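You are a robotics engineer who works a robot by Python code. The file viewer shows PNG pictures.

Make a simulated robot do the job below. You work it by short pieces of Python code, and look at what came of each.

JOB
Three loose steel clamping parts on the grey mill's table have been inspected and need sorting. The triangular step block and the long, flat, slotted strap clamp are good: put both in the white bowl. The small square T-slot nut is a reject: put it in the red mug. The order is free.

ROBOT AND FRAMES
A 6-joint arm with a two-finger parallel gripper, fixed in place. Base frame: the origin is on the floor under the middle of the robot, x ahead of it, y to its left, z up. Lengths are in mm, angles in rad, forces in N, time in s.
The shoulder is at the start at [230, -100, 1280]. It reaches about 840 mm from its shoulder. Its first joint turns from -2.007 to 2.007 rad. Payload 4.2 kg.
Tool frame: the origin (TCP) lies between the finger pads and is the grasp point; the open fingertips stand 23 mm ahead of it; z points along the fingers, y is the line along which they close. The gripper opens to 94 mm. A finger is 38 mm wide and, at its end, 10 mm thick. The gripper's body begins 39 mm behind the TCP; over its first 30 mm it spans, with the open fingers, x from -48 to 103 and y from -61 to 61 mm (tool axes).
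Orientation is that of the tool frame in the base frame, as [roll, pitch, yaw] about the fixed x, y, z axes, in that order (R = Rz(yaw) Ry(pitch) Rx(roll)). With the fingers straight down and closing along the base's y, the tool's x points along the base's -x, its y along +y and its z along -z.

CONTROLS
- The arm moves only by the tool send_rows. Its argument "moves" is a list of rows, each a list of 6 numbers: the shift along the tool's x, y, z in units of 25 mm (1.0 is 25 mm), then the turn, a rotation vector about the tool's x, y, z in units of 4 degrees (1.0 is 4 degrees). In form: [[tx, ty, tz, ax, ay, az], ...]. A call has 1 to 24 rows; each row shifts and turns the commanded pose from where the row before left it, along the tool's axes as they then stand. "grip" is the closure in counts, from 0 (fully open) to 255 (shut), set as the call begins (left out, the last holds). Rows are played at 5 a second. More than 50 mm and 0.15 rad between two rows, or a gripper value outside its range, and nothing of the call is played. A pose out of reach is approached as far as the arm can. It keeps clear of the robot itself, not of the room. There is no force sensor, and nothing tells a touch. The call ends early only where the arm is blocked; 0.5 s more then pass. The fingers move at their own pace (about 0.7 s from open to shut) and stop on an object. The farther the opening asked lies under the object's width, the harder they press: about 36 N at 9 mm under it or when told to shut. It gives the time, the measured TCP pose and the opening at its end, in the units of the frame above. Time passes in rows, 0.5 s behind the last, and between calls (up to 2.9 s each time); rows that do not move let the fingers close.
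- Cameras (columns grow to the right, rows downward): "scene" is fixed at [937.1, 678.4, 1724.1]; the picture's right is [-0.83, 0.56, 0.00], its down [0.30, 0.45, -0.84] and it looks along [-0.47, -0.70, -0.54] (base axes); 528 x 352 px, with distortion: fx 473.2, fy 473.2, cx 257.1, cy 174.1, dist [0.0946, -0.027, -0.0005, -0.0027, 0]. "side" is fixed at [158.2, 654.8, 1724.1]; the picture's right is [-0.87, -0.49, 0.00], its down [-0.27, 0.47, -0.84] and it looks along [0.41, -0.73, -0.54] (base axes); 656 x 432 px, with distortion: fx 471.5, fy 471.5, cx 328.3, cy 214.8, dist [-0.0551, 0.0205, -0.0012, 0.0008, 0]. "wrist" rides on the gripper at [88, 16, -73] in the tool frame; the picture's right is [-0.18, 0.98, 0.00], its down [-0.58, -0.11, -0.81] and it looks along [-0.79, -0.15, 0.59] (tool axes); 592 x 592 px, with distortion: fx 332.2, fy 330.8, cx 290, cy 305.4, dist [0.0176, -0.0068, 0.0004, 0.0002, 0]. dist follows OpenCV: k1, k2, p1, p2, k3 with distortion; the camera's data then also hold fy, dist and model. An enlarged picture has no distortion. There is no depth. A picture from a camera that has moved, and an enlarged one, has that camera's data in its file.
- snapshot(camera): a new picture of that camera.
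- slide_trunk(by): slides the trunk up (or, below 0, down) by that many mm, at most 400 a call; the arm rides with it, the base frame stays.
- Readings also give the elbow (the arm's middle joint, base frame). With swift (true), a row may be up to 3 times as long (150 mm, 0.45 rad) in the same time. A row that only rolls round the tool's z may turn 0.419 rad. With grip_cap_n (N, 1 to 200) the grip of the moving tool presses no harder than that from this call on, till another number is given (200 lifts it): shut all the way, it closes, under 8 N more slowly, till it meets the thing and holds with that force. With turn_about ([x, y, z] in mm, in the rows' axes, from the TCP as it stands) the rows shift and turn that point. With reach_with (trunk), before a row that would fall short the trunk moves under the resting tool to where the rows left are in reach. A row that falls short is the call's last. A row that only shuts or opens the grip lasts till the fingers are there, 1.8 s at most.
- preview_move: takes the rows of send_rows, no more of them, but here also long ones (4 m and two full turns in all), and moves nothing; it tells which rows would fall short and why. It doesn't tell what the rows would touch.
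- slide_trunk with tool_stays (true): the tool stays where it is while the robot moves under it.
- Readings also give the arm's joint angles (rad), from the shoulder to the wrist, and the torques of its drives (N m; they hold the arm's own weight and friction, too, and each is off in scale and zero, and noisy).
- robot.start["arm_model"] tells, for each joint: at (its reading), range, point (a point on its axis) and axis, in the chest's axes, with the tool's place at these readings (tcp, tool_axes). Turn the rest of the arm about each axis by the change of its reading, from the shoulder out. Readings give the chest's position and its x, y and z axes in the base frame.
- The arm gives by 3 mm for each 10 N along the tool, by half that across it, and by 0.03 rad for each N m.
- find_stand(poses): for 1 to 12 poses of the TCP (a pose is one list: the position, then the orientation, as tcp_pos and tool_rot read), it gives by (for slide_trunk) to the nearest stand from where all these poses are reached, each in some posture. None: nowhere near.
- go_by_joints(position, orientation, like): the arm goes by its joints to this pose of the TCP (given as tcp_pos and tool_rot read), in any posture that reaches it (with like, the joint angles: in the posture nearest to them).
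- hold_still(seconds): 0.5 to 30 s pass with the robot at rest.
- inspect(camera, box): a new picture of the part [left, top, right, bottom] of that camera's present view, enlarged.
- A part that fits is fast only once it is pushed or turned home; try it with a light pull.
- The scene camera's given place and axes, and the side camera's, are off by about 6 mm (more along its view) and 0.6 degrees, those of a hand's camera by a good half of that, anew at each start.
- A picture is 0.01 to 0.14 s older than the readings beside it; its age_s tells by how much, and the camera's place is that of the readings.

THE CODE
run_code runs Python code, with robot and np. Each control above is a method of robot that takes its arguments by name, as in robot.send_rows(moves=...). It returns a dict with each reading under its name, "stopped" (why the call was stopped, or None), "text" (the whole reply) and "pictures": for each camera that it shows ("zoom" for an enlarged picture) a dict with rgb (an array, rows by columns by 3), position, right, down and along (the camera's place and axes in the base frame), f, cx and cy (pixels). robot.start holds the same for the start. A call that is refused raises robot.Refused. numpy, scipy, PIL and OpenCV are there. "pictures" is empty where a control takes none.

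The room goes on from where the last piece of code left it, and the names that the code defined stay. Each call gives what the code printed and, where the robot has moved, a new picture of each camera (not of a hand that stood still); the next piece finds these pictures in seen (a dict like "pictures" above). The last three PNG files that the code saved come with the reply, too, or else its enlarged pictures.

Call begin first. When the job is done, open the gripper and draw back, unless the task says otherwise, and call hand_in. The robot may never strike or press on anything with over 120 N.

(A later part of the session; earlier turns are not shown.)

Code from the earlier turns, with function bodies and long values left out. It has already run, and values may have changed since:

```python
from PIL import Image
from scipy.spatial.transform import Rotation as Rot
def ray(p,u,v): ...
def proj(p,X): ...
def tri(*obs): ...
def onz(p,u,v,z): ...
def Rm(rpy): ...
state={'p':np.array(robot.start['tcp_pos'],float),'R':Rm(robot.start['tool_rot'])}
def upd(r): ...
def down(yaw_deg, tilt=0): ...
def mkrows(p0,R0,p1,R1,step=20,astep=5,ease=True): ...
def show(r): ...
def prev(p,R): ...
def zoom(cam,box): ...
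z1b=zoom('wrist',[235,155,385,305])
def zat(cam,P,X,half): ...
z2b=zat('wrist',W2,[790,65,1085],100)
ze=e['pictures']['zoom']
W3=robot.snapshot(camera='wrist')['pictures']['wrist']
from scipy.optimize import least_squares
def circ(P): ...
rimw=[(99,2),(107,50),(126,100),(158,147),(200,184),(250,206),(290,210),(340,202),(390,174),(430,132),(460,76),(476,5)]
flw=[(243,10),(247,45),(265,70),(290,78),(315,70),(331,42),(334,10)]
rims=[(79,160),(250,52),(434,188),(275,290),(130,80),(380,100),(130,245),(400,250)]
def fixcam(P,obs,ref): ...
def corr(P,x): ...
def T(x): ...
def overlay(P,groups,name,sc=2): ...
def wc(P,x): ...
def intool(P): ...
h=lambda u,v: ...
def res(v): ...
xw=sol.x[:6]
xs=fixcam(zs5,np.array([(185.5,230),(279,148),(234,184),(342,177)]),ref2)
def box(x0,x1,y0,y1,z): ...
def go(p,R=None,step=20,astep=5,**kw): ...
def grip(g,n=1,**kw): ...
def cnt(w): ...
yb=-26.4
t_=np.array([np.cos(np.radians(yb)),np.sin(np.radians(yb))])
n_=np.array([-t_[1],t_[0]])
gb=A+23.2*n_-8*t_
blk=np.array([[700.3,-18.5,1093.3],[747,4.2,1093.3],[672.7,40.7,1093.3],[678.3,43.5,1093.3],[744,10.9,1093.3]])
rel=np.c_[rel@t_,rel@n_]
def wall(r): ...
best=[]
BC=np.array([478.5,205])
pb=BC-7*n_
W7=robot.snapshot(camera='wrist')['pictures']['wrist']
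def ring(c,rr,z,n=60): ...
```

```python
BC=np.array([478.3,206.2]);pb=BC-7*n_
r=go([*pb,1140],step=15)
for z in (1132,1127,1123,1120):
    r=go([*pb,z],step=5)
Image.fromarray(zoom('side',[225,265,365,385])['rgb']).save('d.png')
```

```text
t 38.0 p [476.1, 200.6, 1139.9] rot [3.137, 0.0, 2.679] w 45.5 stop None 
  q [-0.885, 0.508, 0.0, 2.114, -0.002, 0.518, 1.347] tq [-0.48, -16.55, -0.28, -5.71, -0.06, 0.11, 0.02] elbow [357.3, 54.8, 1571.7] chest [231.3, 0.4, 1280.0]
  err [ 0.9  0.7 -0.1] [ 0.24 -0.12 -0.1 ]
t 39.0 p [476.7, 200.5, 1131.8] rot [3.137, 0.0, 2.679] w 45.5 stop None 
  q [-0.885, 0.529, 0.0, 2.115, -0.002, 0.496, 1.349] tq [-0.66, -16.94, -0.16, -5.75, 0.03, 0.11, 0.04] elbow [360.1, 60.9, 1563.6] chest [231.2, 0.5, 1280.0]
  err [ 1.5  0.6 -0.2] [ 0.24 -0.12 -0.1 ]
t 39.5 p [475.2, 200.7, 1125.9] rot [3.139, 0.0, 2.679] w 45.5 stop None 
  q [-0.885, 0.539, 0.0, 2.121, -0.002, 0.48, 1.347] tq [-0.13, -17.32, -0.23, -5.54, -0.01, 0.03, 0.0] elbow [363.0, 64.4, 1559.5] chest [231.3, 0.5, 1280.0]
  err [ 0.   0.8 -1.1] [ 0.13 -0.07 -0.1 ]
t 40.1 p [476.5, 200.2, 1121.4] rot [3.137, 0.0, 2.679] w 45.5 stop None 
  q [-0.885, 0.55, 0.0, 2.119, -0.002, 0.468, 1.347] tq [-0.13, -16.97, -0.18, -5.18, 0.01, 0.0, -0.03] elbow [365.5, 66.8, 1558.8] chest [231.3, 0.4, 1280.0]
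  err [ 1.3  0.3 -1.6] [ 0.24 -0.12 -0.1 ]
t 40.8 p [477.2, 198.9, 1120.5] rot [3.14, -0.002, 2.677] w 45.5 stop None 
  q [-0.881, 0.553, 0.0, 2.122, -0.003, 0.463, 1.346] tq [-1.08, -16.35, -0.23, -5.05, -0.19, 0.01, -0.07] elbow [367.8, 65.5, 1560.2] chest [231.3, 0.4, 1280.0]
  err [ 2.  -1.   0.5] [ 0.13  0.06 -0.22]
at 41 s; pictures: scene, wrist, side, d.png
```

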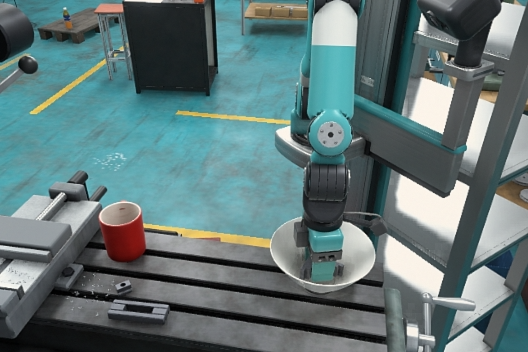

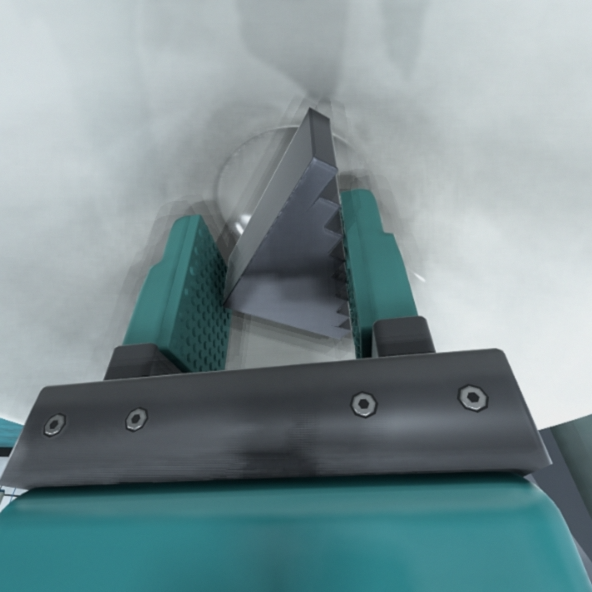

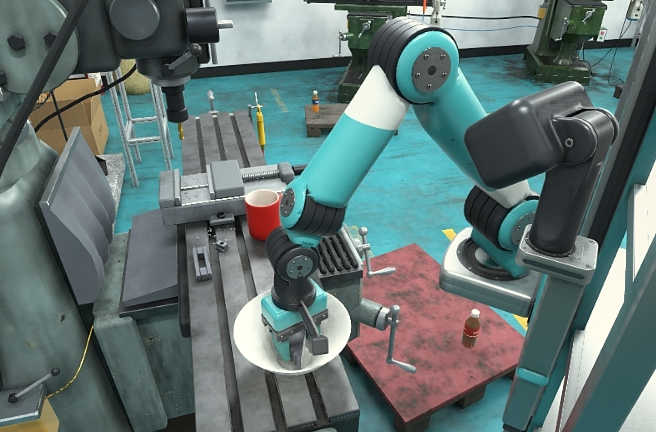

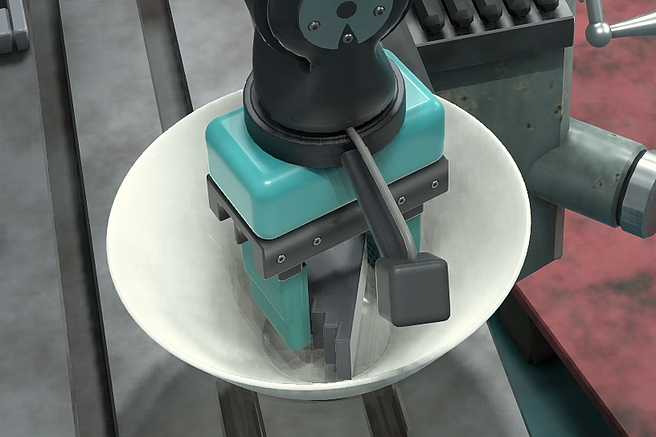

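```python
grip(cnt(51),n=5)
Image.fromarray(robot.snapshot(camera='wrist')['pictures']['wrist']['rgb']).save('w0.png')
grip(cnt(57),n=4)
Image.fromarray(robot.snapshot(camera='wrist')['pictures']['wrist']['rgb']).save('w1.png')
```

```text
t 42.1 p [475.2, 198.6, 1119.4] rot [3.142, -0.002, 2.677] w 51.4 stop None 
  q [-0.881, 0.555, 0.0, 2.122, -0.002, 0.463, 1.346] tq [-0.5, -16.15, -0.21, -5.84, -0.15, -0.37, -0.04] elbow [367.8, 65.5, 1560.2] chest [231.1, 0.2, 1280.0]
t 43.3 p [474.6, 199.6, 1119.5] rot [3.142, -0.002, 2.677] w 56.6 stop None 
  q [-0.883, 0.557, 0.0, 2.121, -0.002, 0.464, 1.347] tq [-0.18, -15.74, -0.2, -4.88, -0.05, -0.04, -0.01] elbow [364.4, 68.2, 1555.1] chest [231.1, 0.4, 1280.0]
at 43 s; pictures: scene, wrist, side, w0.png, w1.png
```

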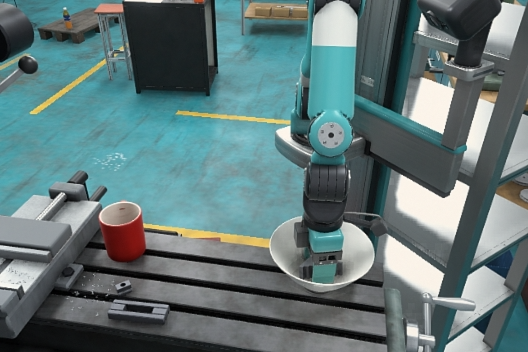

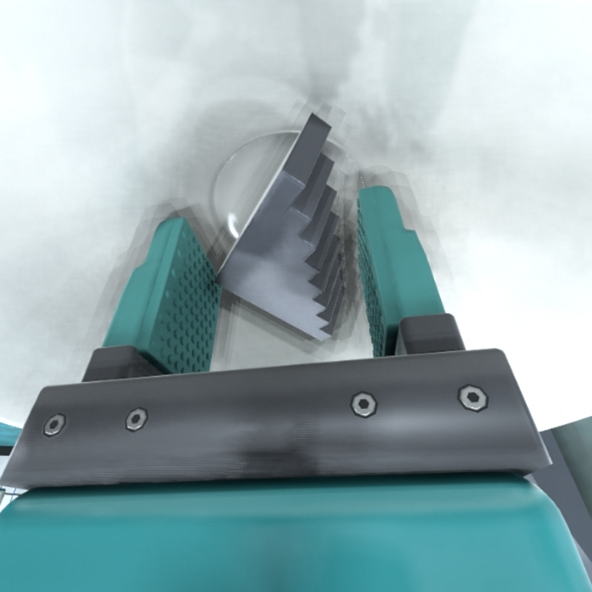

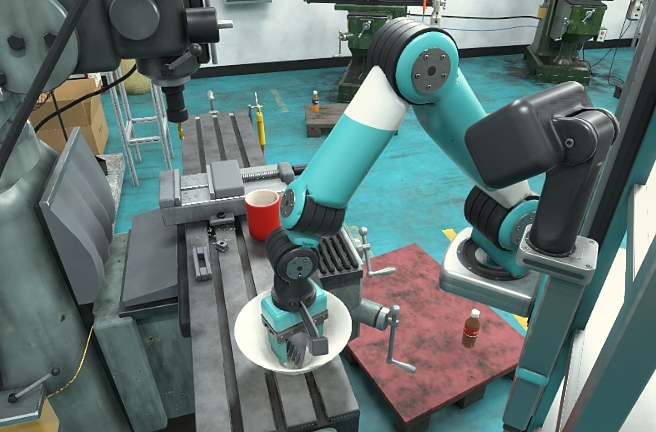

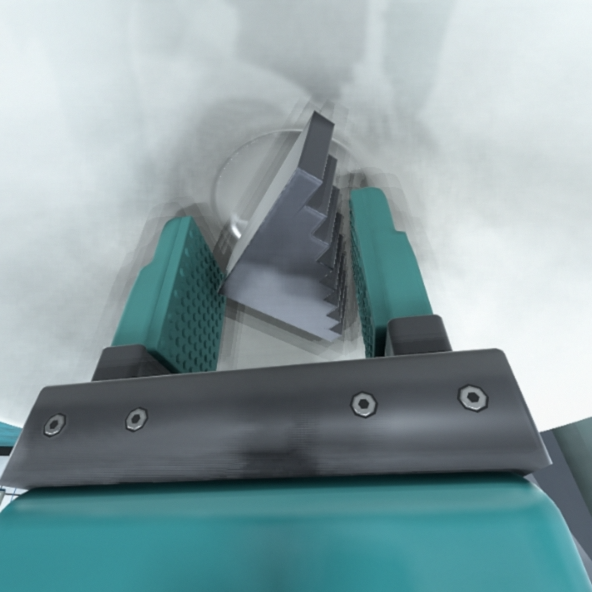

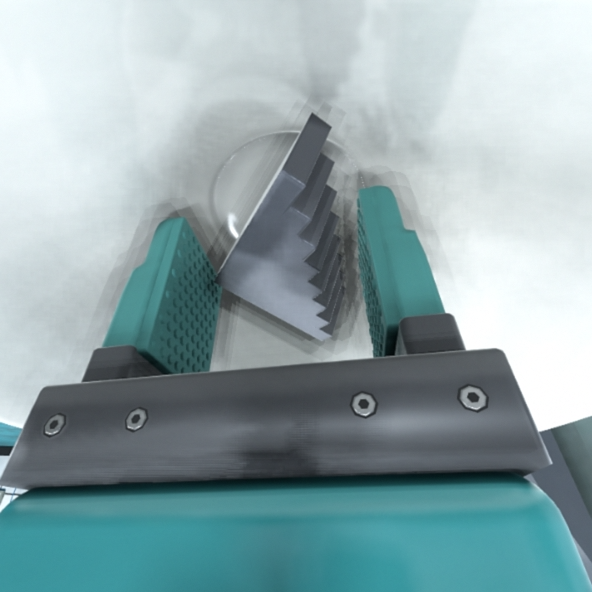

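```python
r=go([*(pb-2*n_),1128],step=3)
Image.fromarray(robot.snapshot(camera='wrist')['pictures']['wrist']['rgb']).save('w0.png')
r=go([*(pb-2*n_),1160],step=8)
W8=robot.snapshot(camera='wrist')['pictures']['wrist']
Image.fromarray(W8['rgb']).save('w1.png')
r=go([*(pb-2*n_),1225],step=15)
W9=robot.snapshot(camera='wrist')['pictures']['wrist']
overlay(wc(W9,xw),[(ring(BC,94,1157),(255,0,0)),(ring(BC,31,1078,30),(0,0,255))],'o.png')
```

```text
t 44.6 p [473.8, 198.3, 1126.1] rot [3.142, -0.002, 2.677] w 56.5 stop None 
  q [-0.885, 0.534, 0.0, 2.128, -0.003, 0.478, 1.349] tq [-0.25, -15.8, -0.15, -4.53, 0.01, 0.02, -0.04] elbow [361.8, 63.0, 1562.7] chest [231.2, 0.4, 1280.0]
  err [-0.5  0.2 -1.9] [ 0.03  0.11 -0.22]
t 46.2 p [474.7, 198.4, 1160.9] rot [3.14, -0.002, 2.677] w 56.5 stop None 
  q [-0.881, 0.454, 0.0, 2.115, -0.003, 0.569, 1.346] tq [0.05, -14.54, -0.19, -5.43, 0.03, 0.19, -0.06] elbow [349.4, 43.6, 1578.4] chest [231.2, 0.4, 1280.0]
  err [0.4 0.3 0.9] [ 0.13  0.06 -0.22]
t 47.9 p [473.8, 198.1, 1225.1] rot [3.142, -0.002, 2.677] w 56.5 stop None 
  q [-0.885, 0.316, 0.0, 2.061, -0.003, 0.763, 1.351] tq [-0.13, -13.64, -0.3, -6.53, 0.02, 0.15, -0.04] elbow [319.8, 8.7, 1601.7] chest [231.1, 0.4, 1280.0]
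  err [-0.5 -0.   0.1] [ 0.03  0.11 -0.22]
at 48 s; pictures: scene, wrist, side, w0.png, w1.png, o.png
```

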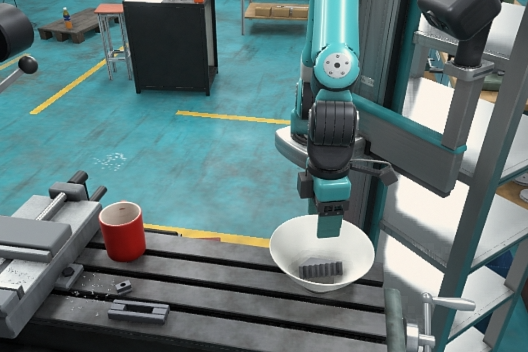

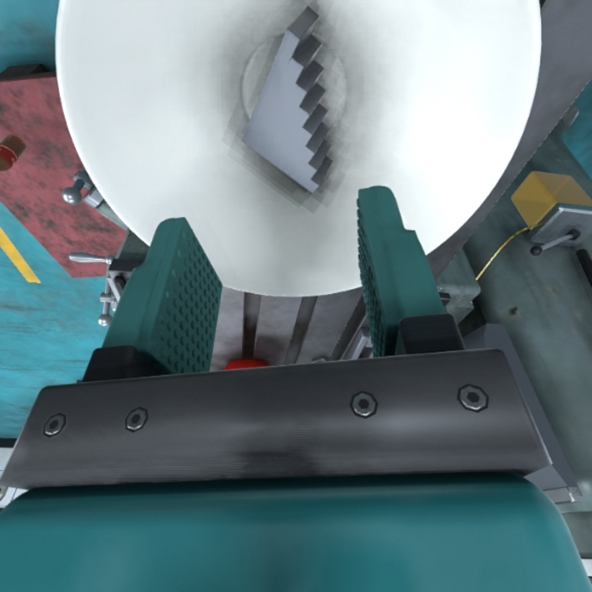

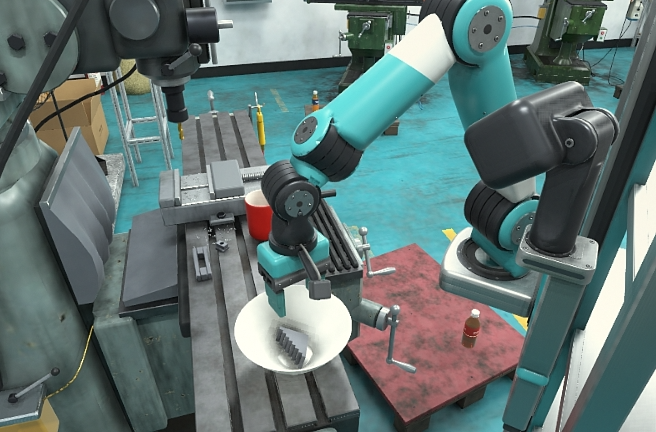

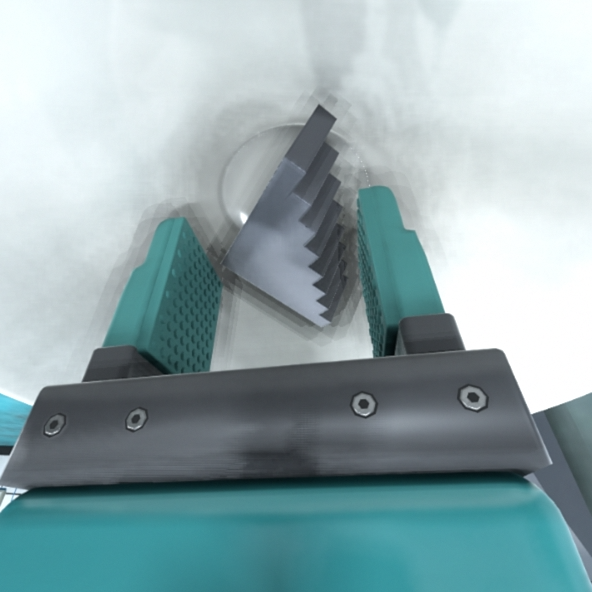

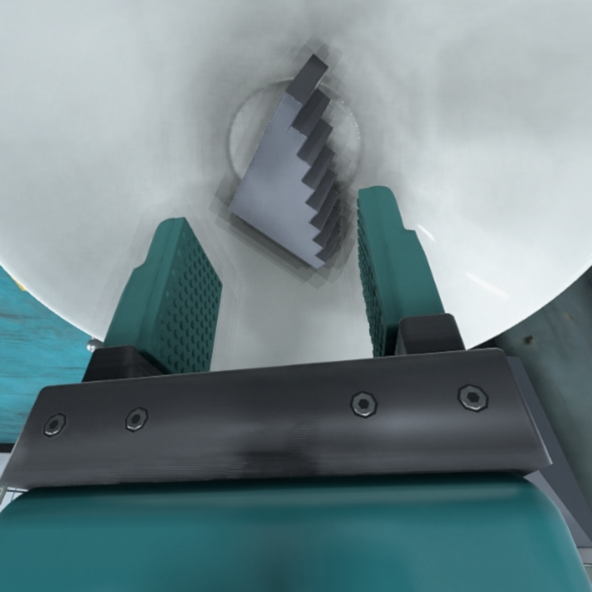

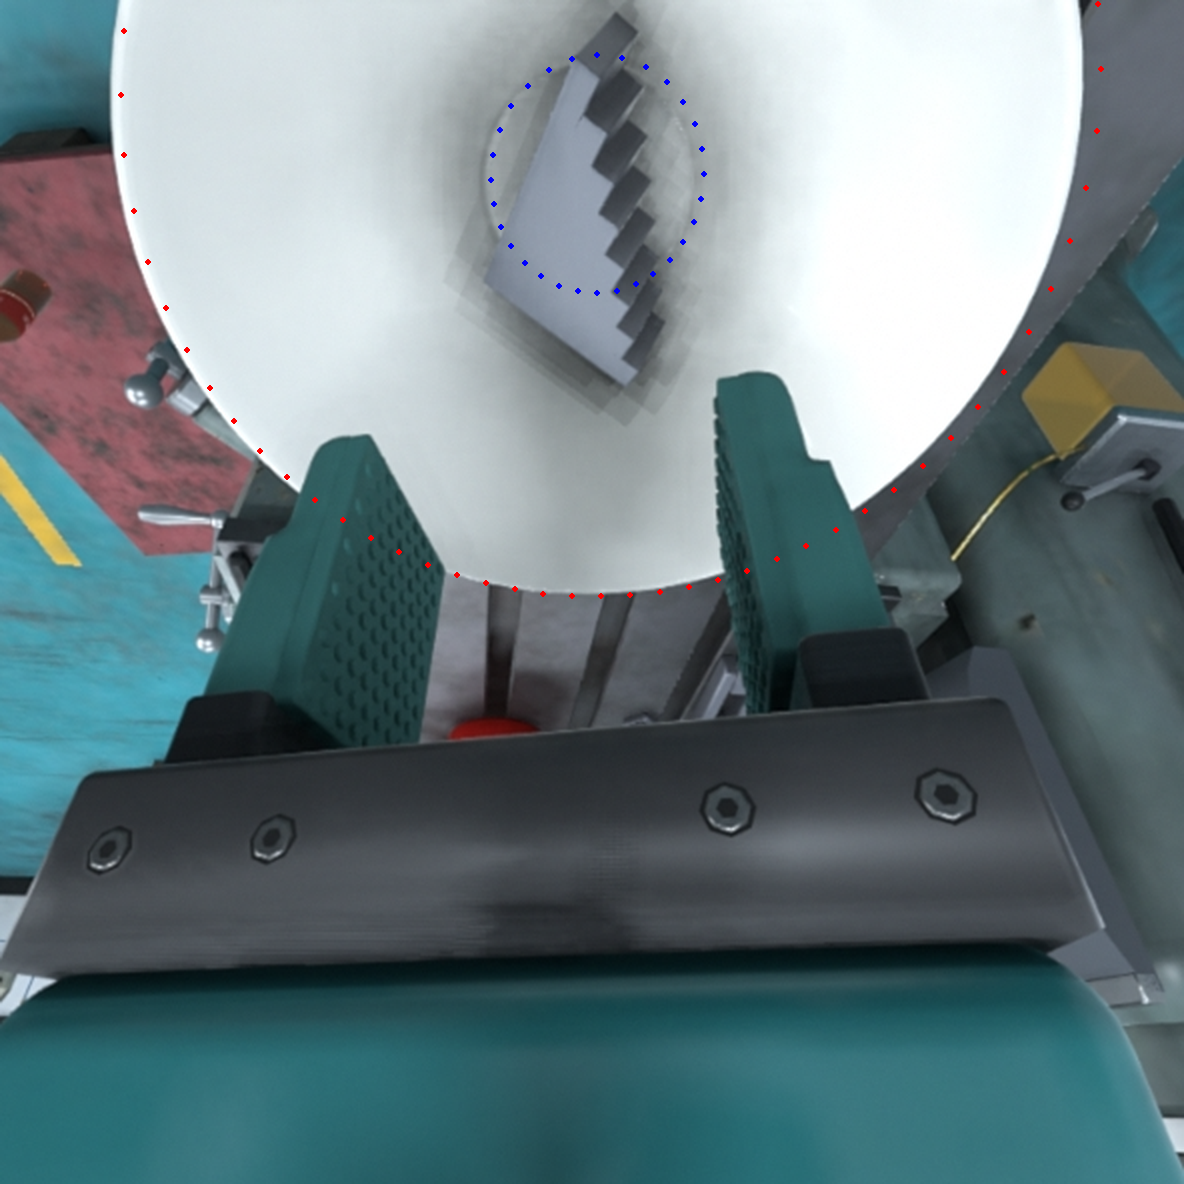

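```python
model={'A':[9.9,-23,25.3],'B':[41.6,18.1,25.3],'C':[-41.2,17.7,25.3],'C2':[-37.4,22.7,25.3],'Cb':[-41.2,17.7,0],'C2b':[-37.4,22.7,0]}
ob8={'A':(230,208),'B':(316,268),'C':(286,91),'Cb':(314,54),'C2':(301,103),'C2b':(328,66)}
ob9={'A':(243,139),'B':(313,192),'C':(287,29.5),'Cb':(309,6),'C2':(299,39),'C2b':(319,16)}
Mtn=np.array([[*t_,0],[*n_,0],[0,0,1]]).T
def pose(x,k): return np.r_[BC,1080]+Mtn@(Rot.from_rotvec(x[:3]).as_matrix()@np.array(model[k])+x[3:])
s=least_squares(lambda x:np.concatenate([proj(wc(W,xw),pose(x,k))[0]-o[k] for W,o in((W8,ob8),(W9,ob9)) for k in o]),np.zeros(6))
print(np.degrees(s.x[:3]).round(1),s.x[3:].round(1),np.abs(s.fun).max())
for k in model: print(k,(Mtn.T@(pose(s.x,k)-np.r_[BC,0])).round(1))
print(circ([onz(wc(W9,xw),u/2,v/2,1157) for u,v in[(112,20),(112,150),(150,295),(240,440),(480,582),(580,593),(690,584),(900,478),(1020,327),(1082,120)]]))
r=go([560,170,1230],down(-32),step=25,grip=cnt(60))
r=go([760,115,1210],down(-42),step=25)
W10=robot.snapshot(camera='wrist')['pictures']['wrist']
z10=zat('wrist',wc(W10,xw),[792,95,1085],110)
```

```text
[23.8  0.7 -0.3] [ 0.8 -4.8  2.7] 1.3220689527746572
A [  10.8  -36.1 1096.4]
B [  42.8    1.4 1112.6]
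C [ -40.     1.3 1113.6]
C2 [ -36.1    5.8 1115.5]
Cb [ -40.3   11.5 1090.4]
C2b [ -36.4   16.1 1092.4]
(array([476.9, 204.6]), np.float64(93.8), 0.45)
t 49.6 p [560.6, 168.7, 1227.3] rot [3.141, -0.001, 2.586] w 60.0 stop None 
  q [-0.686, 0.405, 0.0, 1.902, 0.0, 0.833, 1.241] tq [-0.71, -15.74, -0.21, -6.32, 0.11, 0.02, -0.05] elbow [362.6, 7.5, 1586.2] chest [231.1, 0.3, 1280.0]
  err [ 0.6 -1.3 -2.7] [0.06 0.03 0.17]
t 52.2 p [760.2, 116.0, 1211.2] rot [3.139, -0.002, 2.412] w 60.0 stop None 
  q [-0.384, 0.812, 0.0, 1.227, -0.009, 1.105, 1.121] tq [0.13, -21.64, -0.23, -7.57, 0.09, 0.15, -0.05] elbow [488.4, 4.1, 1496.8] chest [231.1, 0.4, 1280.0]
  err [0.2 1.  1.2] [ 0.19 -0.01  0.2 ]
at 52 s; pictures: scene, wrist, side, 092_zoom.png
```

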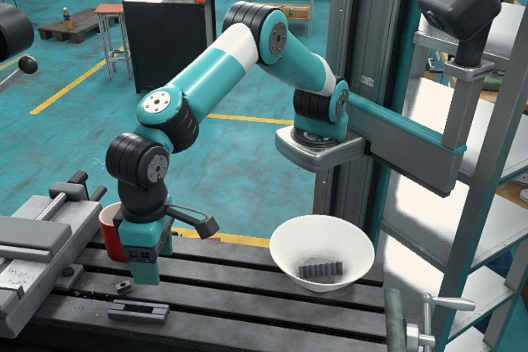

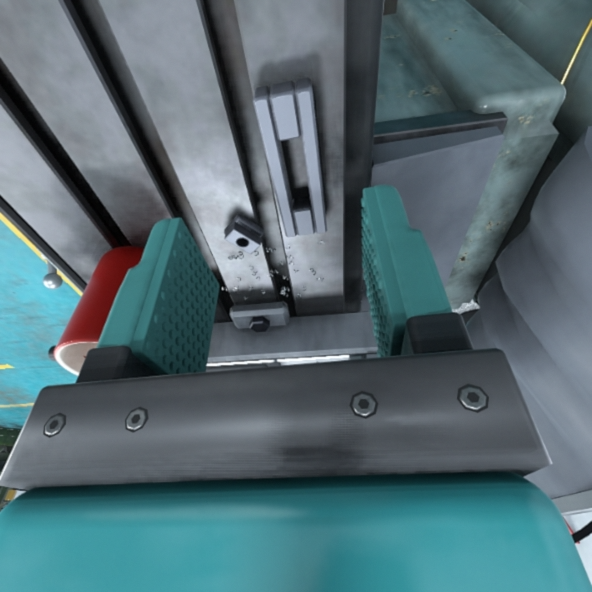

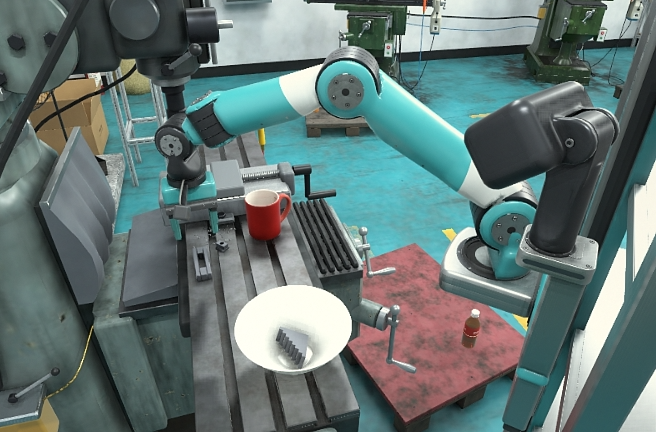

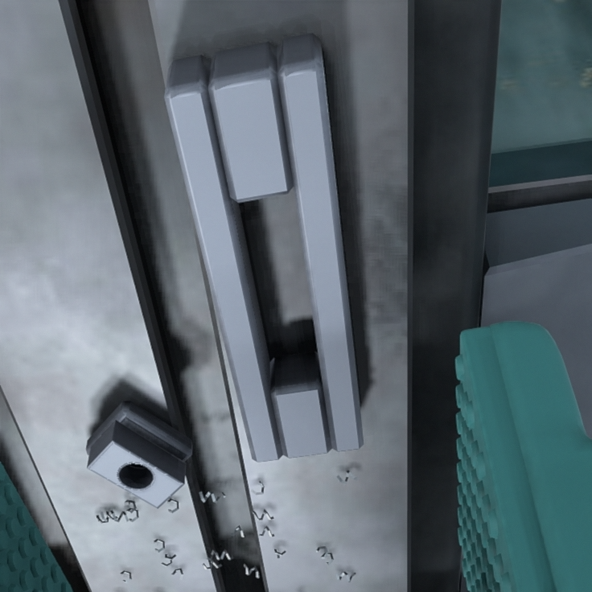

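```python
P=wc(z10,xw)
Q=np.array([onz(P,u,v,1085) for u,v in [(166,95),(324,68),(363,447),(254,460)]]);print(Q)
sc=Q.mean(0);dv=(Q[2]+Q[3]-Q[0]-Q[1])/2;ys=np.degrees(np.arctan2(dv[1],dv[0]));print(sc,np.linalg.norm(dv),ys,np.linalg.norm(Q[0]-Q[1]),np.linalg.norm(Q[2]-Q[3]))
print('slot',tri((P,235,200),(wc(z1b,xw),427,229),(wc(z2b,xw),462,133)),tri((P,290,190),(wc(z1b,xw),466,250),(wc(z2b,xw),512,170)),tri((P,319,388),(wc(z1b,xw),336,390),(wc(z2b,xw),350,386)))
print('nut',onz(P,135.5,475,1086.3))
r=go([sc[0],sc[1],1145],down(ys),step=15,grip=cnt(52))
z11=zoom('wrist',[110,30,470,390])
w=26
F=[T([x,s*y,23]) for x in(-19,19) for s in(-1,1) for y in (w,w+10)]
F2=[f-[0,0,1145-23-1085] for f in F]
overlay(wc(z11,xw),[(F,(255,255,0)),(F2,(0,255,0)),(Q,(255,0,0))],'o.png')
```

```text
[[ 743.7  113.  1085. ]
 [ 765.4  135.8 1085. ]
 [ 836.6   70.1 1085. ]
 [ 815.2   47.6 1085. ]]
[ 790.225   91.625 1085.   ] 96.88975694055597 -42.57401821320651 31.475863768926143 31.051731030652682
slot (array([ 767.8,  103.4, 1083.5]), [0.5, 0.3, 0.2]) (array([ 776.2,  112.2, 1082.7]), [0.5, 0.4, 0.2]) (array([ 814.5,   77.1, 1084.8]), [0.7, 0.6, 0.2])
nut [ 790.9   23.2 1086.3]
t 54.1 p [788.5, 91.3, 1144.6] rot [3.141, -0.003, 2.403] w 52.2 stop None 
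  q [-0.328, 0.955, 0.0, 1.161, -0.009, 1.026, 1.073] tq [0.3, -22.8, -0.18, -7.58, 0.06, 0.14, -0.05] elbow [520.1, -0.5, 1451.2] chest [231.2, 0.4, 1280.0]
  err [-1.7 -0.3 -0.4] [0.14 0.1  0.26]
at 54 s; pictures: scene, wrist, side, o.png
```

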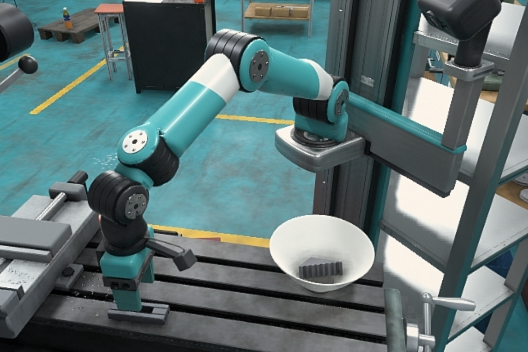

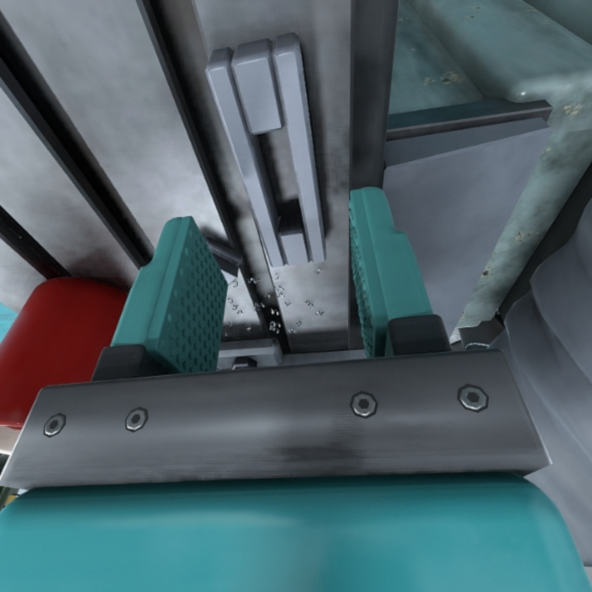

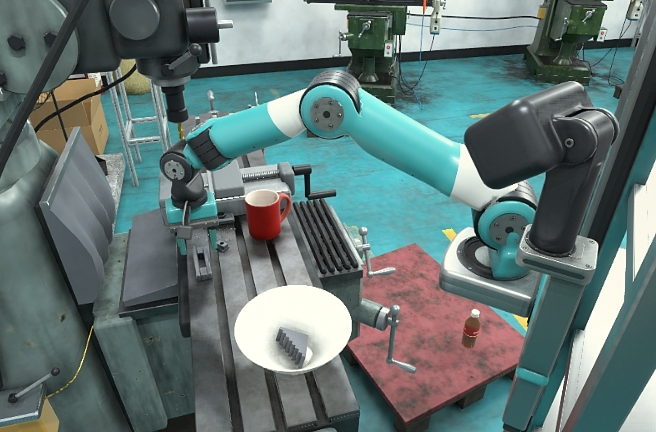

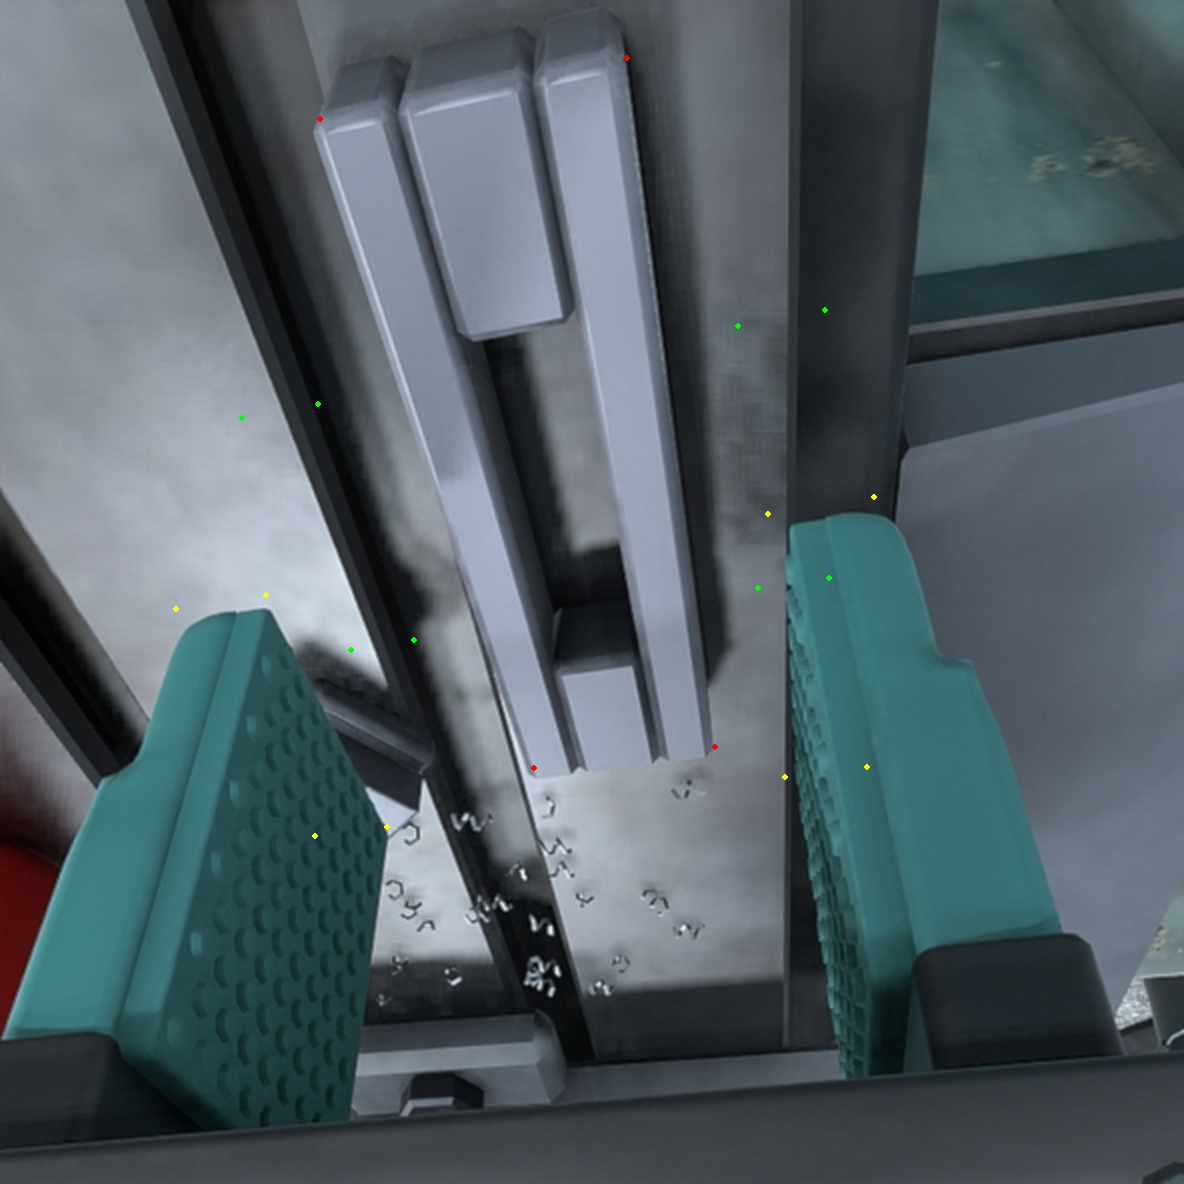

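```python
sc=np.array([791.2,91.0])
r=go([*sc,1105],step=10,grip=cnt(48))
r=go([*sc,1094],step=5)
Image.fromarray(zoom('scene',[70,230,200,340])['rgb']).save('s.png')
grip(255,n=6,grip_cap_n=40)
print(state['p'])
Image.fromarray(zoom('wrist',[110,30,470,390])['rgb']).save('w0.png')
r=go([*sc,1120],step=6)
Image.fromarray(zoom('wrist',[110,30,470,390])['rgb']).save('w1.png')
```

```text
t 55.8 p [791.4, 92.5, 1104.4] rot [-3.141, -0.004, 2.396] w 47.6 stop None 
  q [-0.328, 1.025, 0.0, 1.157, -0.007, 0.962, 1.082] tq [-0.52, -23.92, -0.23, -7.28, -0.02, 0.04, 0.02] elbow [530.7, 2.2, 1429.9] chest [231.3, 0.4, 1280.0]
  err [ 0.2  1.5 -0.6] [ 0.13  0.19 -0.15]
t 57.3 p [790.6, 91.9, 1094.3] rot [3.14, -0.002, 2.396] w 47.6 stop None 
  q [-0.328, 1.044, 0.0, 1.155, -0.007, 0.944, 1.082] tq [-0.39, -24.35, -0.22, -6.83, 0.01, 0.02, 0.02] elbow [533.2, 4.7, 1424.2] chest [231.2, 0.4, 1280.0]
  err [-0.6  0.9  0.3] [ 0.14  0.02 -0.15]
t 59.0 p [790.4, 92.0, 1094.3] rot [-3.141, -0.004, 2.397] w 31.6 stop None 
  q [-0.328, 1.044, 0.0, 1.154, -0.007, 0.948, 1.08] tq [-0.14, -24.03, -0.3, -7.06, -0.1, 0.1, 0.07] elbow [532.5, 1.2, 1425.4] chest [231.2, 0.4, 1280.0]
[ 790.4   92.  1094.3]
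t 60.8 p [790.7, 92.7, 1120.2] rot [-3.141, -0.002, 2.397] w 31.6 stop None 
  q [-0.328, 1.002, 0.0, 1.154, -0.005, 0.988, 1.079] tq [-0.36, -25.17, -0.24, -8.09, 0.05, 0.08, 0.0] elbow [527.8, 0.5, 1437.9] chest [231.3, 0.4, 1280.0]
  err [-0.5  1.7  0.2] [ 0.05  0.11 -0.09]
at 61 s; pictures: scene, wrist, side, s.png, w0.png, w1.png
```

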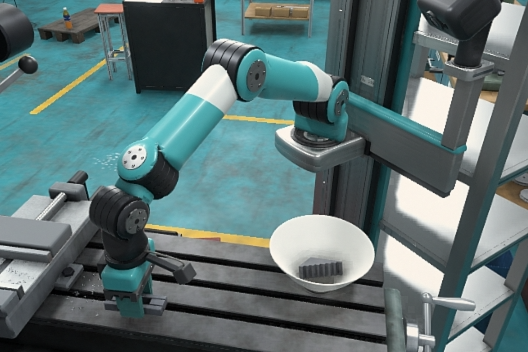

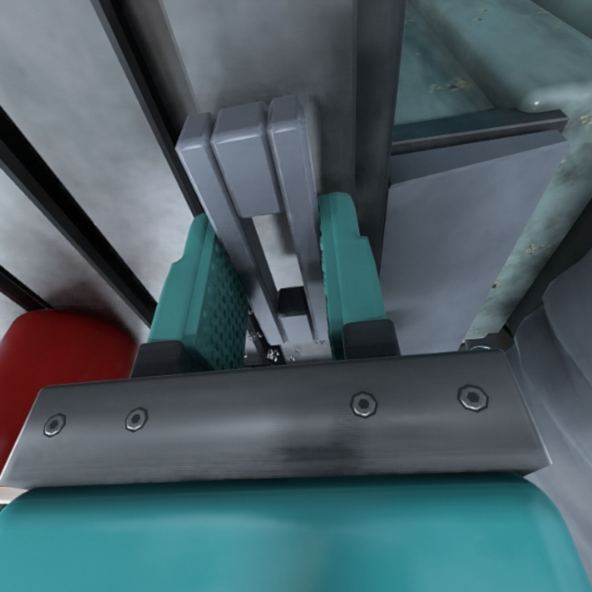

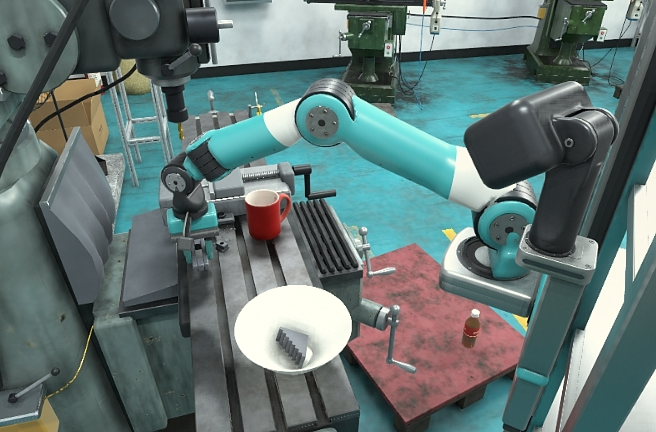

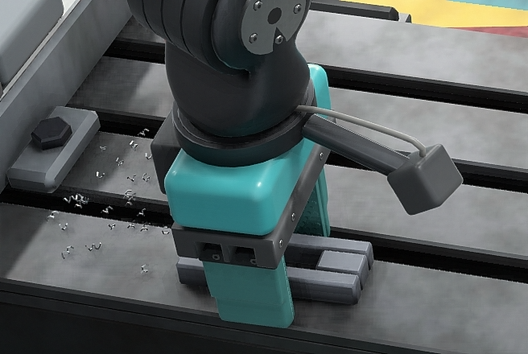

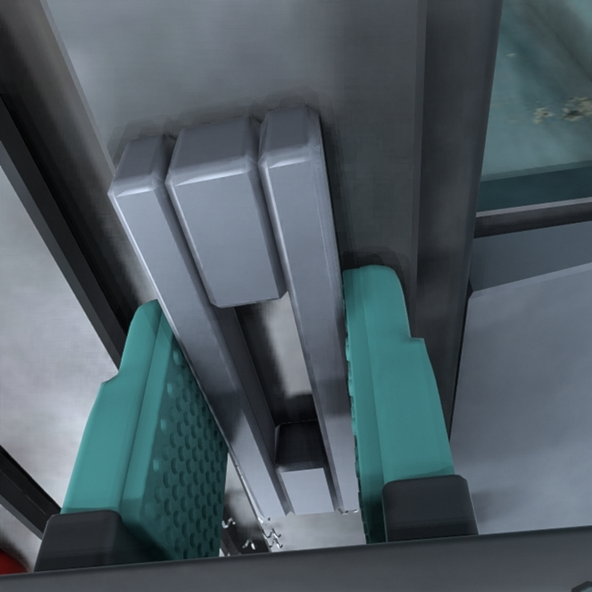

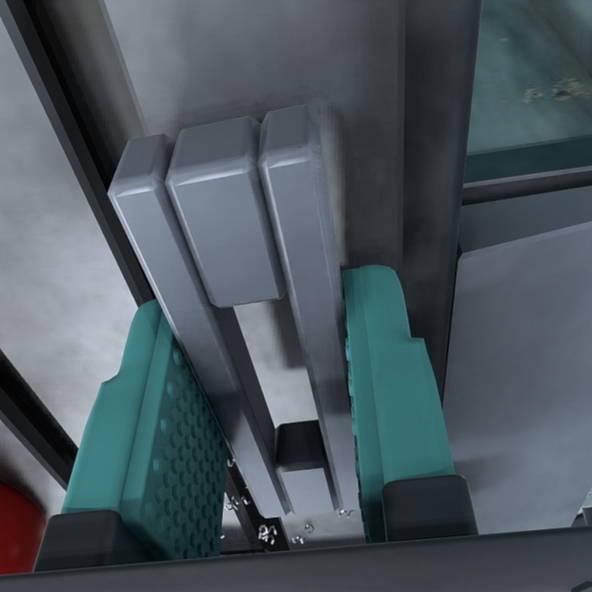

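```python
ps=BC-23.5*n_-0.5*t_
r=go([780,100,1170],step=12)
r=go([720,130,1220],step=18)
r=go([*ps,1220],down(yb),step=20)
r=go([*ps,1175],step=12)
W12=robot.snapshot(camera='wrist')['pictures']['wrist']
BC2=np.array([476.9,204.6])
overlay(wc(W12,xw),[(ring(BC2,94,1157),(255,0,0)),(np.array([pose(s.x,k) for k in model]) if hasattr(s,'x') else ring(BC2,31,1078,30),(0,0,255))],'o.png')
```

```text
t 62.4 p [781.6, 100.2, 1170.3] rot [-3.141, -0.002, 2.396] w 31.6 stop None 
  q [-0.347, 0.906, 0.0, 1.175, -0.005, 1.063, 1.1] tq [-0.55, -24.77, -0.28, -8.26, 0.0, 0.2, 0.0] elbow [508.3, 0.8, 1466.2] chest [231.3, 0.4, 1280.0]
  err [1.6 0.2 0.3] [ 0.05  0.11 -0.15]
t 64.1 p [720.4, 129.3, 1219.7] rot [3.141, -0.003, 2.398] w 31.6 stop None 
  q [-0.436, 0.707, 0.0, 1.396, -0.005, 1.04, 1.187] tq [-0.16, -21.57, -0.2, -8.04, 0.03, 0.07, 0.01] elbow [461.4, 8.9, 1519.0] chest [231.1, 0.4, 1280.0]
  err [ 0.4 -0.7 -0.3] [ 0.14  0.1  -0.03]
t 67.5 p [465.5, 184.8, 1219.1] rot [3.135, 0.005, 2.679] w 31.6 stop None 
  q [-0.883, 0.291, 0.0, 2.124, 0.003, 0.723, 1.344] tq [0.24, -14.14, -0.18, -7.05, -0.07, 0.18, -0.01] elbow [317.4, 7.1, 1604.5] chest [231.3, 0.4, 1280.0]
  err [-1.9 -0.6 -0.9] [ 0.21 -0.42 -0.1 ]
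t 69.1 p [465.2, 185.4, 1174.9] rot [3.135, 0.003, 2.677] w 31.6 stop None 
  q [-0.881, 0.387, 0.0, 2.164, 0.003, 0.585, 1.342] tq [-0.26, -15.32, -0.28, -6.05, 0.05, 0.18, 0.0] elbow [337.1, 28.7, 1588.9] chest [231.3, 0.5, 1280.0]
  err [-2.2  0.  -0.1] [ 0.26 -0.32 -0.22]
at 69 s; pictures: scene, wrist, side, o.png
```

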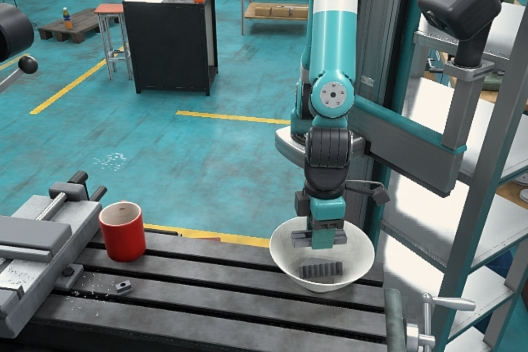

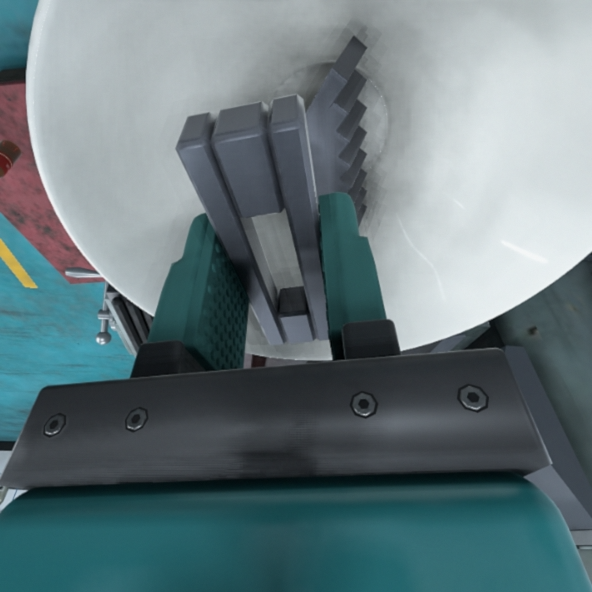

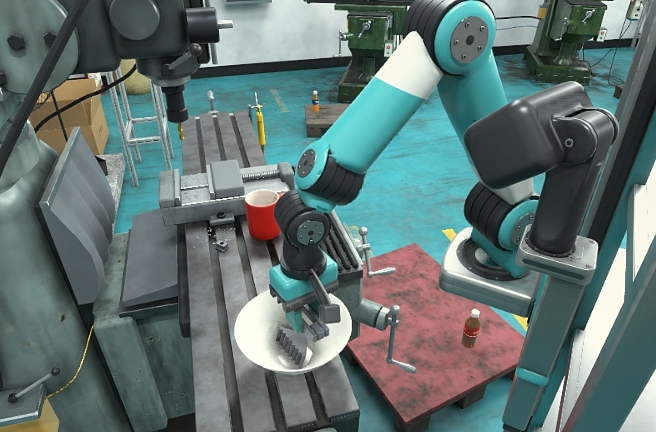

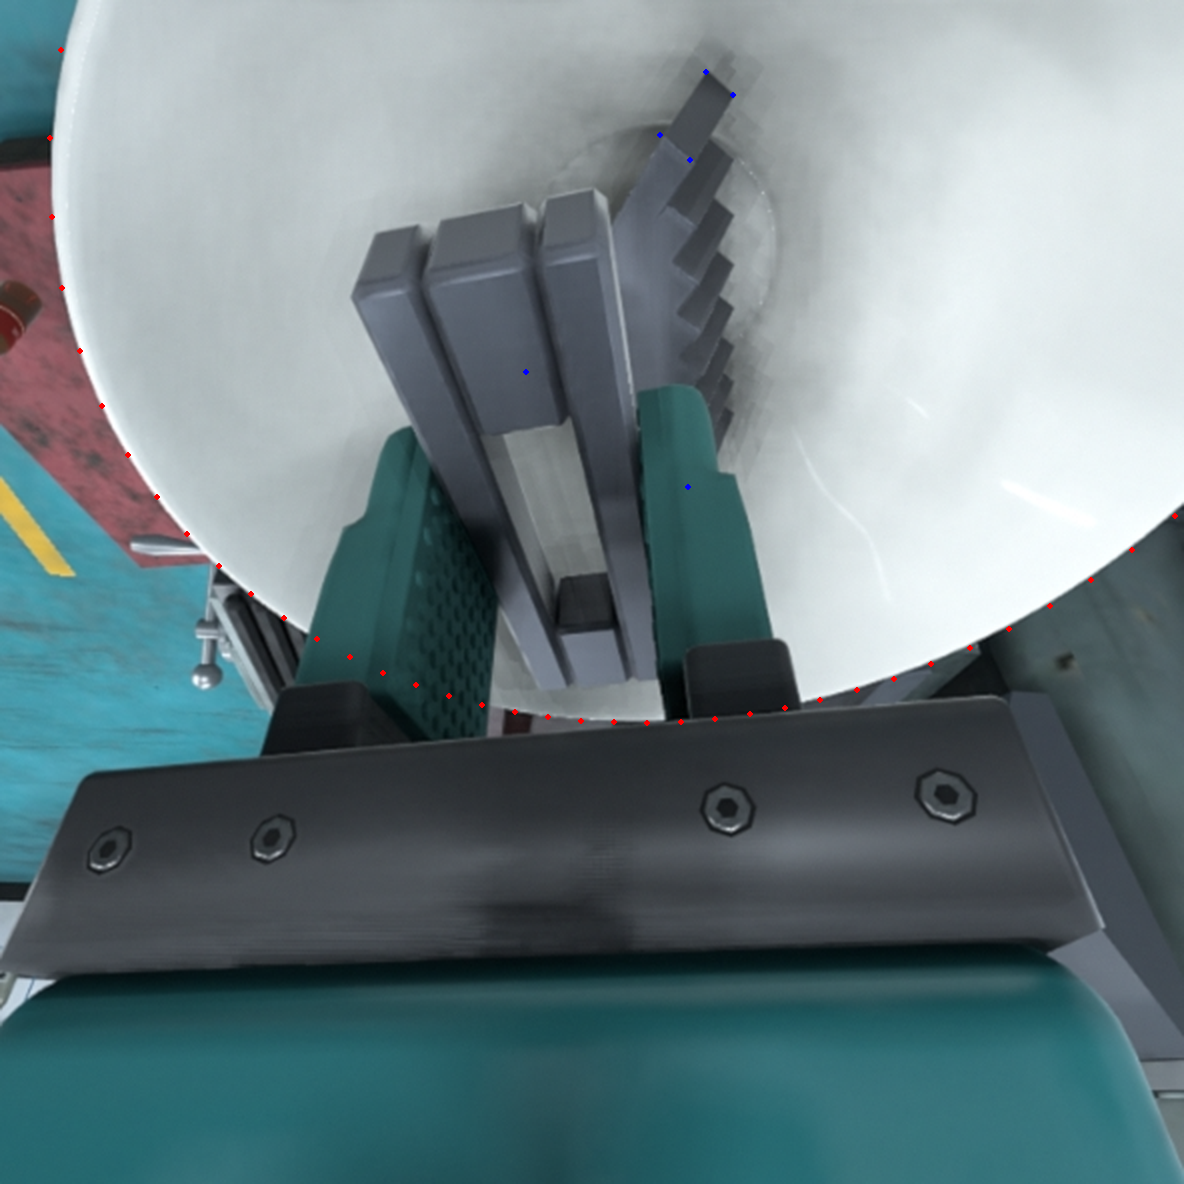

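```python
ps=ps+np.array([2,0.3])
for z in (1155,1148,1144,1141,1139):
    r=go([*ps,z],step=6)
Image.fromarray(zoom('scene',[262,202,382,302])['rgb']).save('s.png')
Image.fromarray(zoom('side',[225,265,365,385])['rgb']).save('d.png')
```

```text
t 70.5 p [467.4, 186.9, 1156.0] rot [3.135, 0.003, 2.677] w 31.6 stop None 
  q [-0.88, 0.442, 0.0, 2.162, 0.002, 0.531, 1.342] tq [-0.58, -15.46, -0.18, -5.5, 0.11, 0.03, 0.03] elbow [346.5, 41.0, 1578.9] chest [231.2, 0.5, 1280.0]
  err [-2.   1.2  1. ] [ 0.26 -0.32 -0.22]
t 71.6 p [468.0, 186.4, 1148.0] rot [3.136, 0.003, 2.677] w 31.6 stop None 
  q [-0.878, 0.457, 0.0, 2.171, 0.002, 0.508, 1.34] tq [-0.27, -15.44, -0.21, -5.73, 0.01, 0.13, 0.0] elbow [349.2, 43.1, 1578.0] chest [231.2, 0.4, 1280.0]
  err [-1.4  0.7  0. ] [ 0.21 -0.3  -0.22]
t 72.3 p [467.4, 185.7, 1144.5] rot [3.135, 0.003, 2.677] w 31.6 stop None 
  q [-0.878, 0.466, 0.0, 2.173, 0.002, 0.497, 1.34] tq [-0.12, -15.7, -0.22, -5.45, 0.01, 0.08, 0.0] elbow [352.3, 45.2, 1577.9] chest [231.2, 0.4, 1280.0]
  err [-2.   0.   0.5] [ 0.26 -0.32 -0.22]
t 72.9 p [468.6, 185.0, 1141.9] rot [3.136, 0.003, 2.677] w 31.6 stop None 
  q [-0.878, 0.473, 0.0, 2.176, 0.002, 0.487, 1.34] tq [-0.1, -16.11, -0.15, -5.21, 0.01, 0.04, -0.02] elbow [352.1, 47.7, 1576.2] chest [231.2, 0.4, 1280.0]
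  err [-0.8 -0.7  0.9] [ 0.21 -0.3  -0.22]
t 73.2 p [468.9, 185.3, 1141.6] rot [3.139, 0.001, 2.679] w 31.6 stop None 
  q [-0.876, 0.475, 0.0, 2.175, 0.002, 0.487, 1.339] tq [-0.12, -15.07, -0.15, -6.11, -0.13, -0.24, -0.02] elbow [352.7, 47.7, 1573.2] chest [231.1, 0.2, 1280.1]
  err [-0.5 -0.4  2.6] [ 0.11 -0.12 -0.1 ]
at 73 s; pictures: scene, wrist, side, s.png, d.png
```

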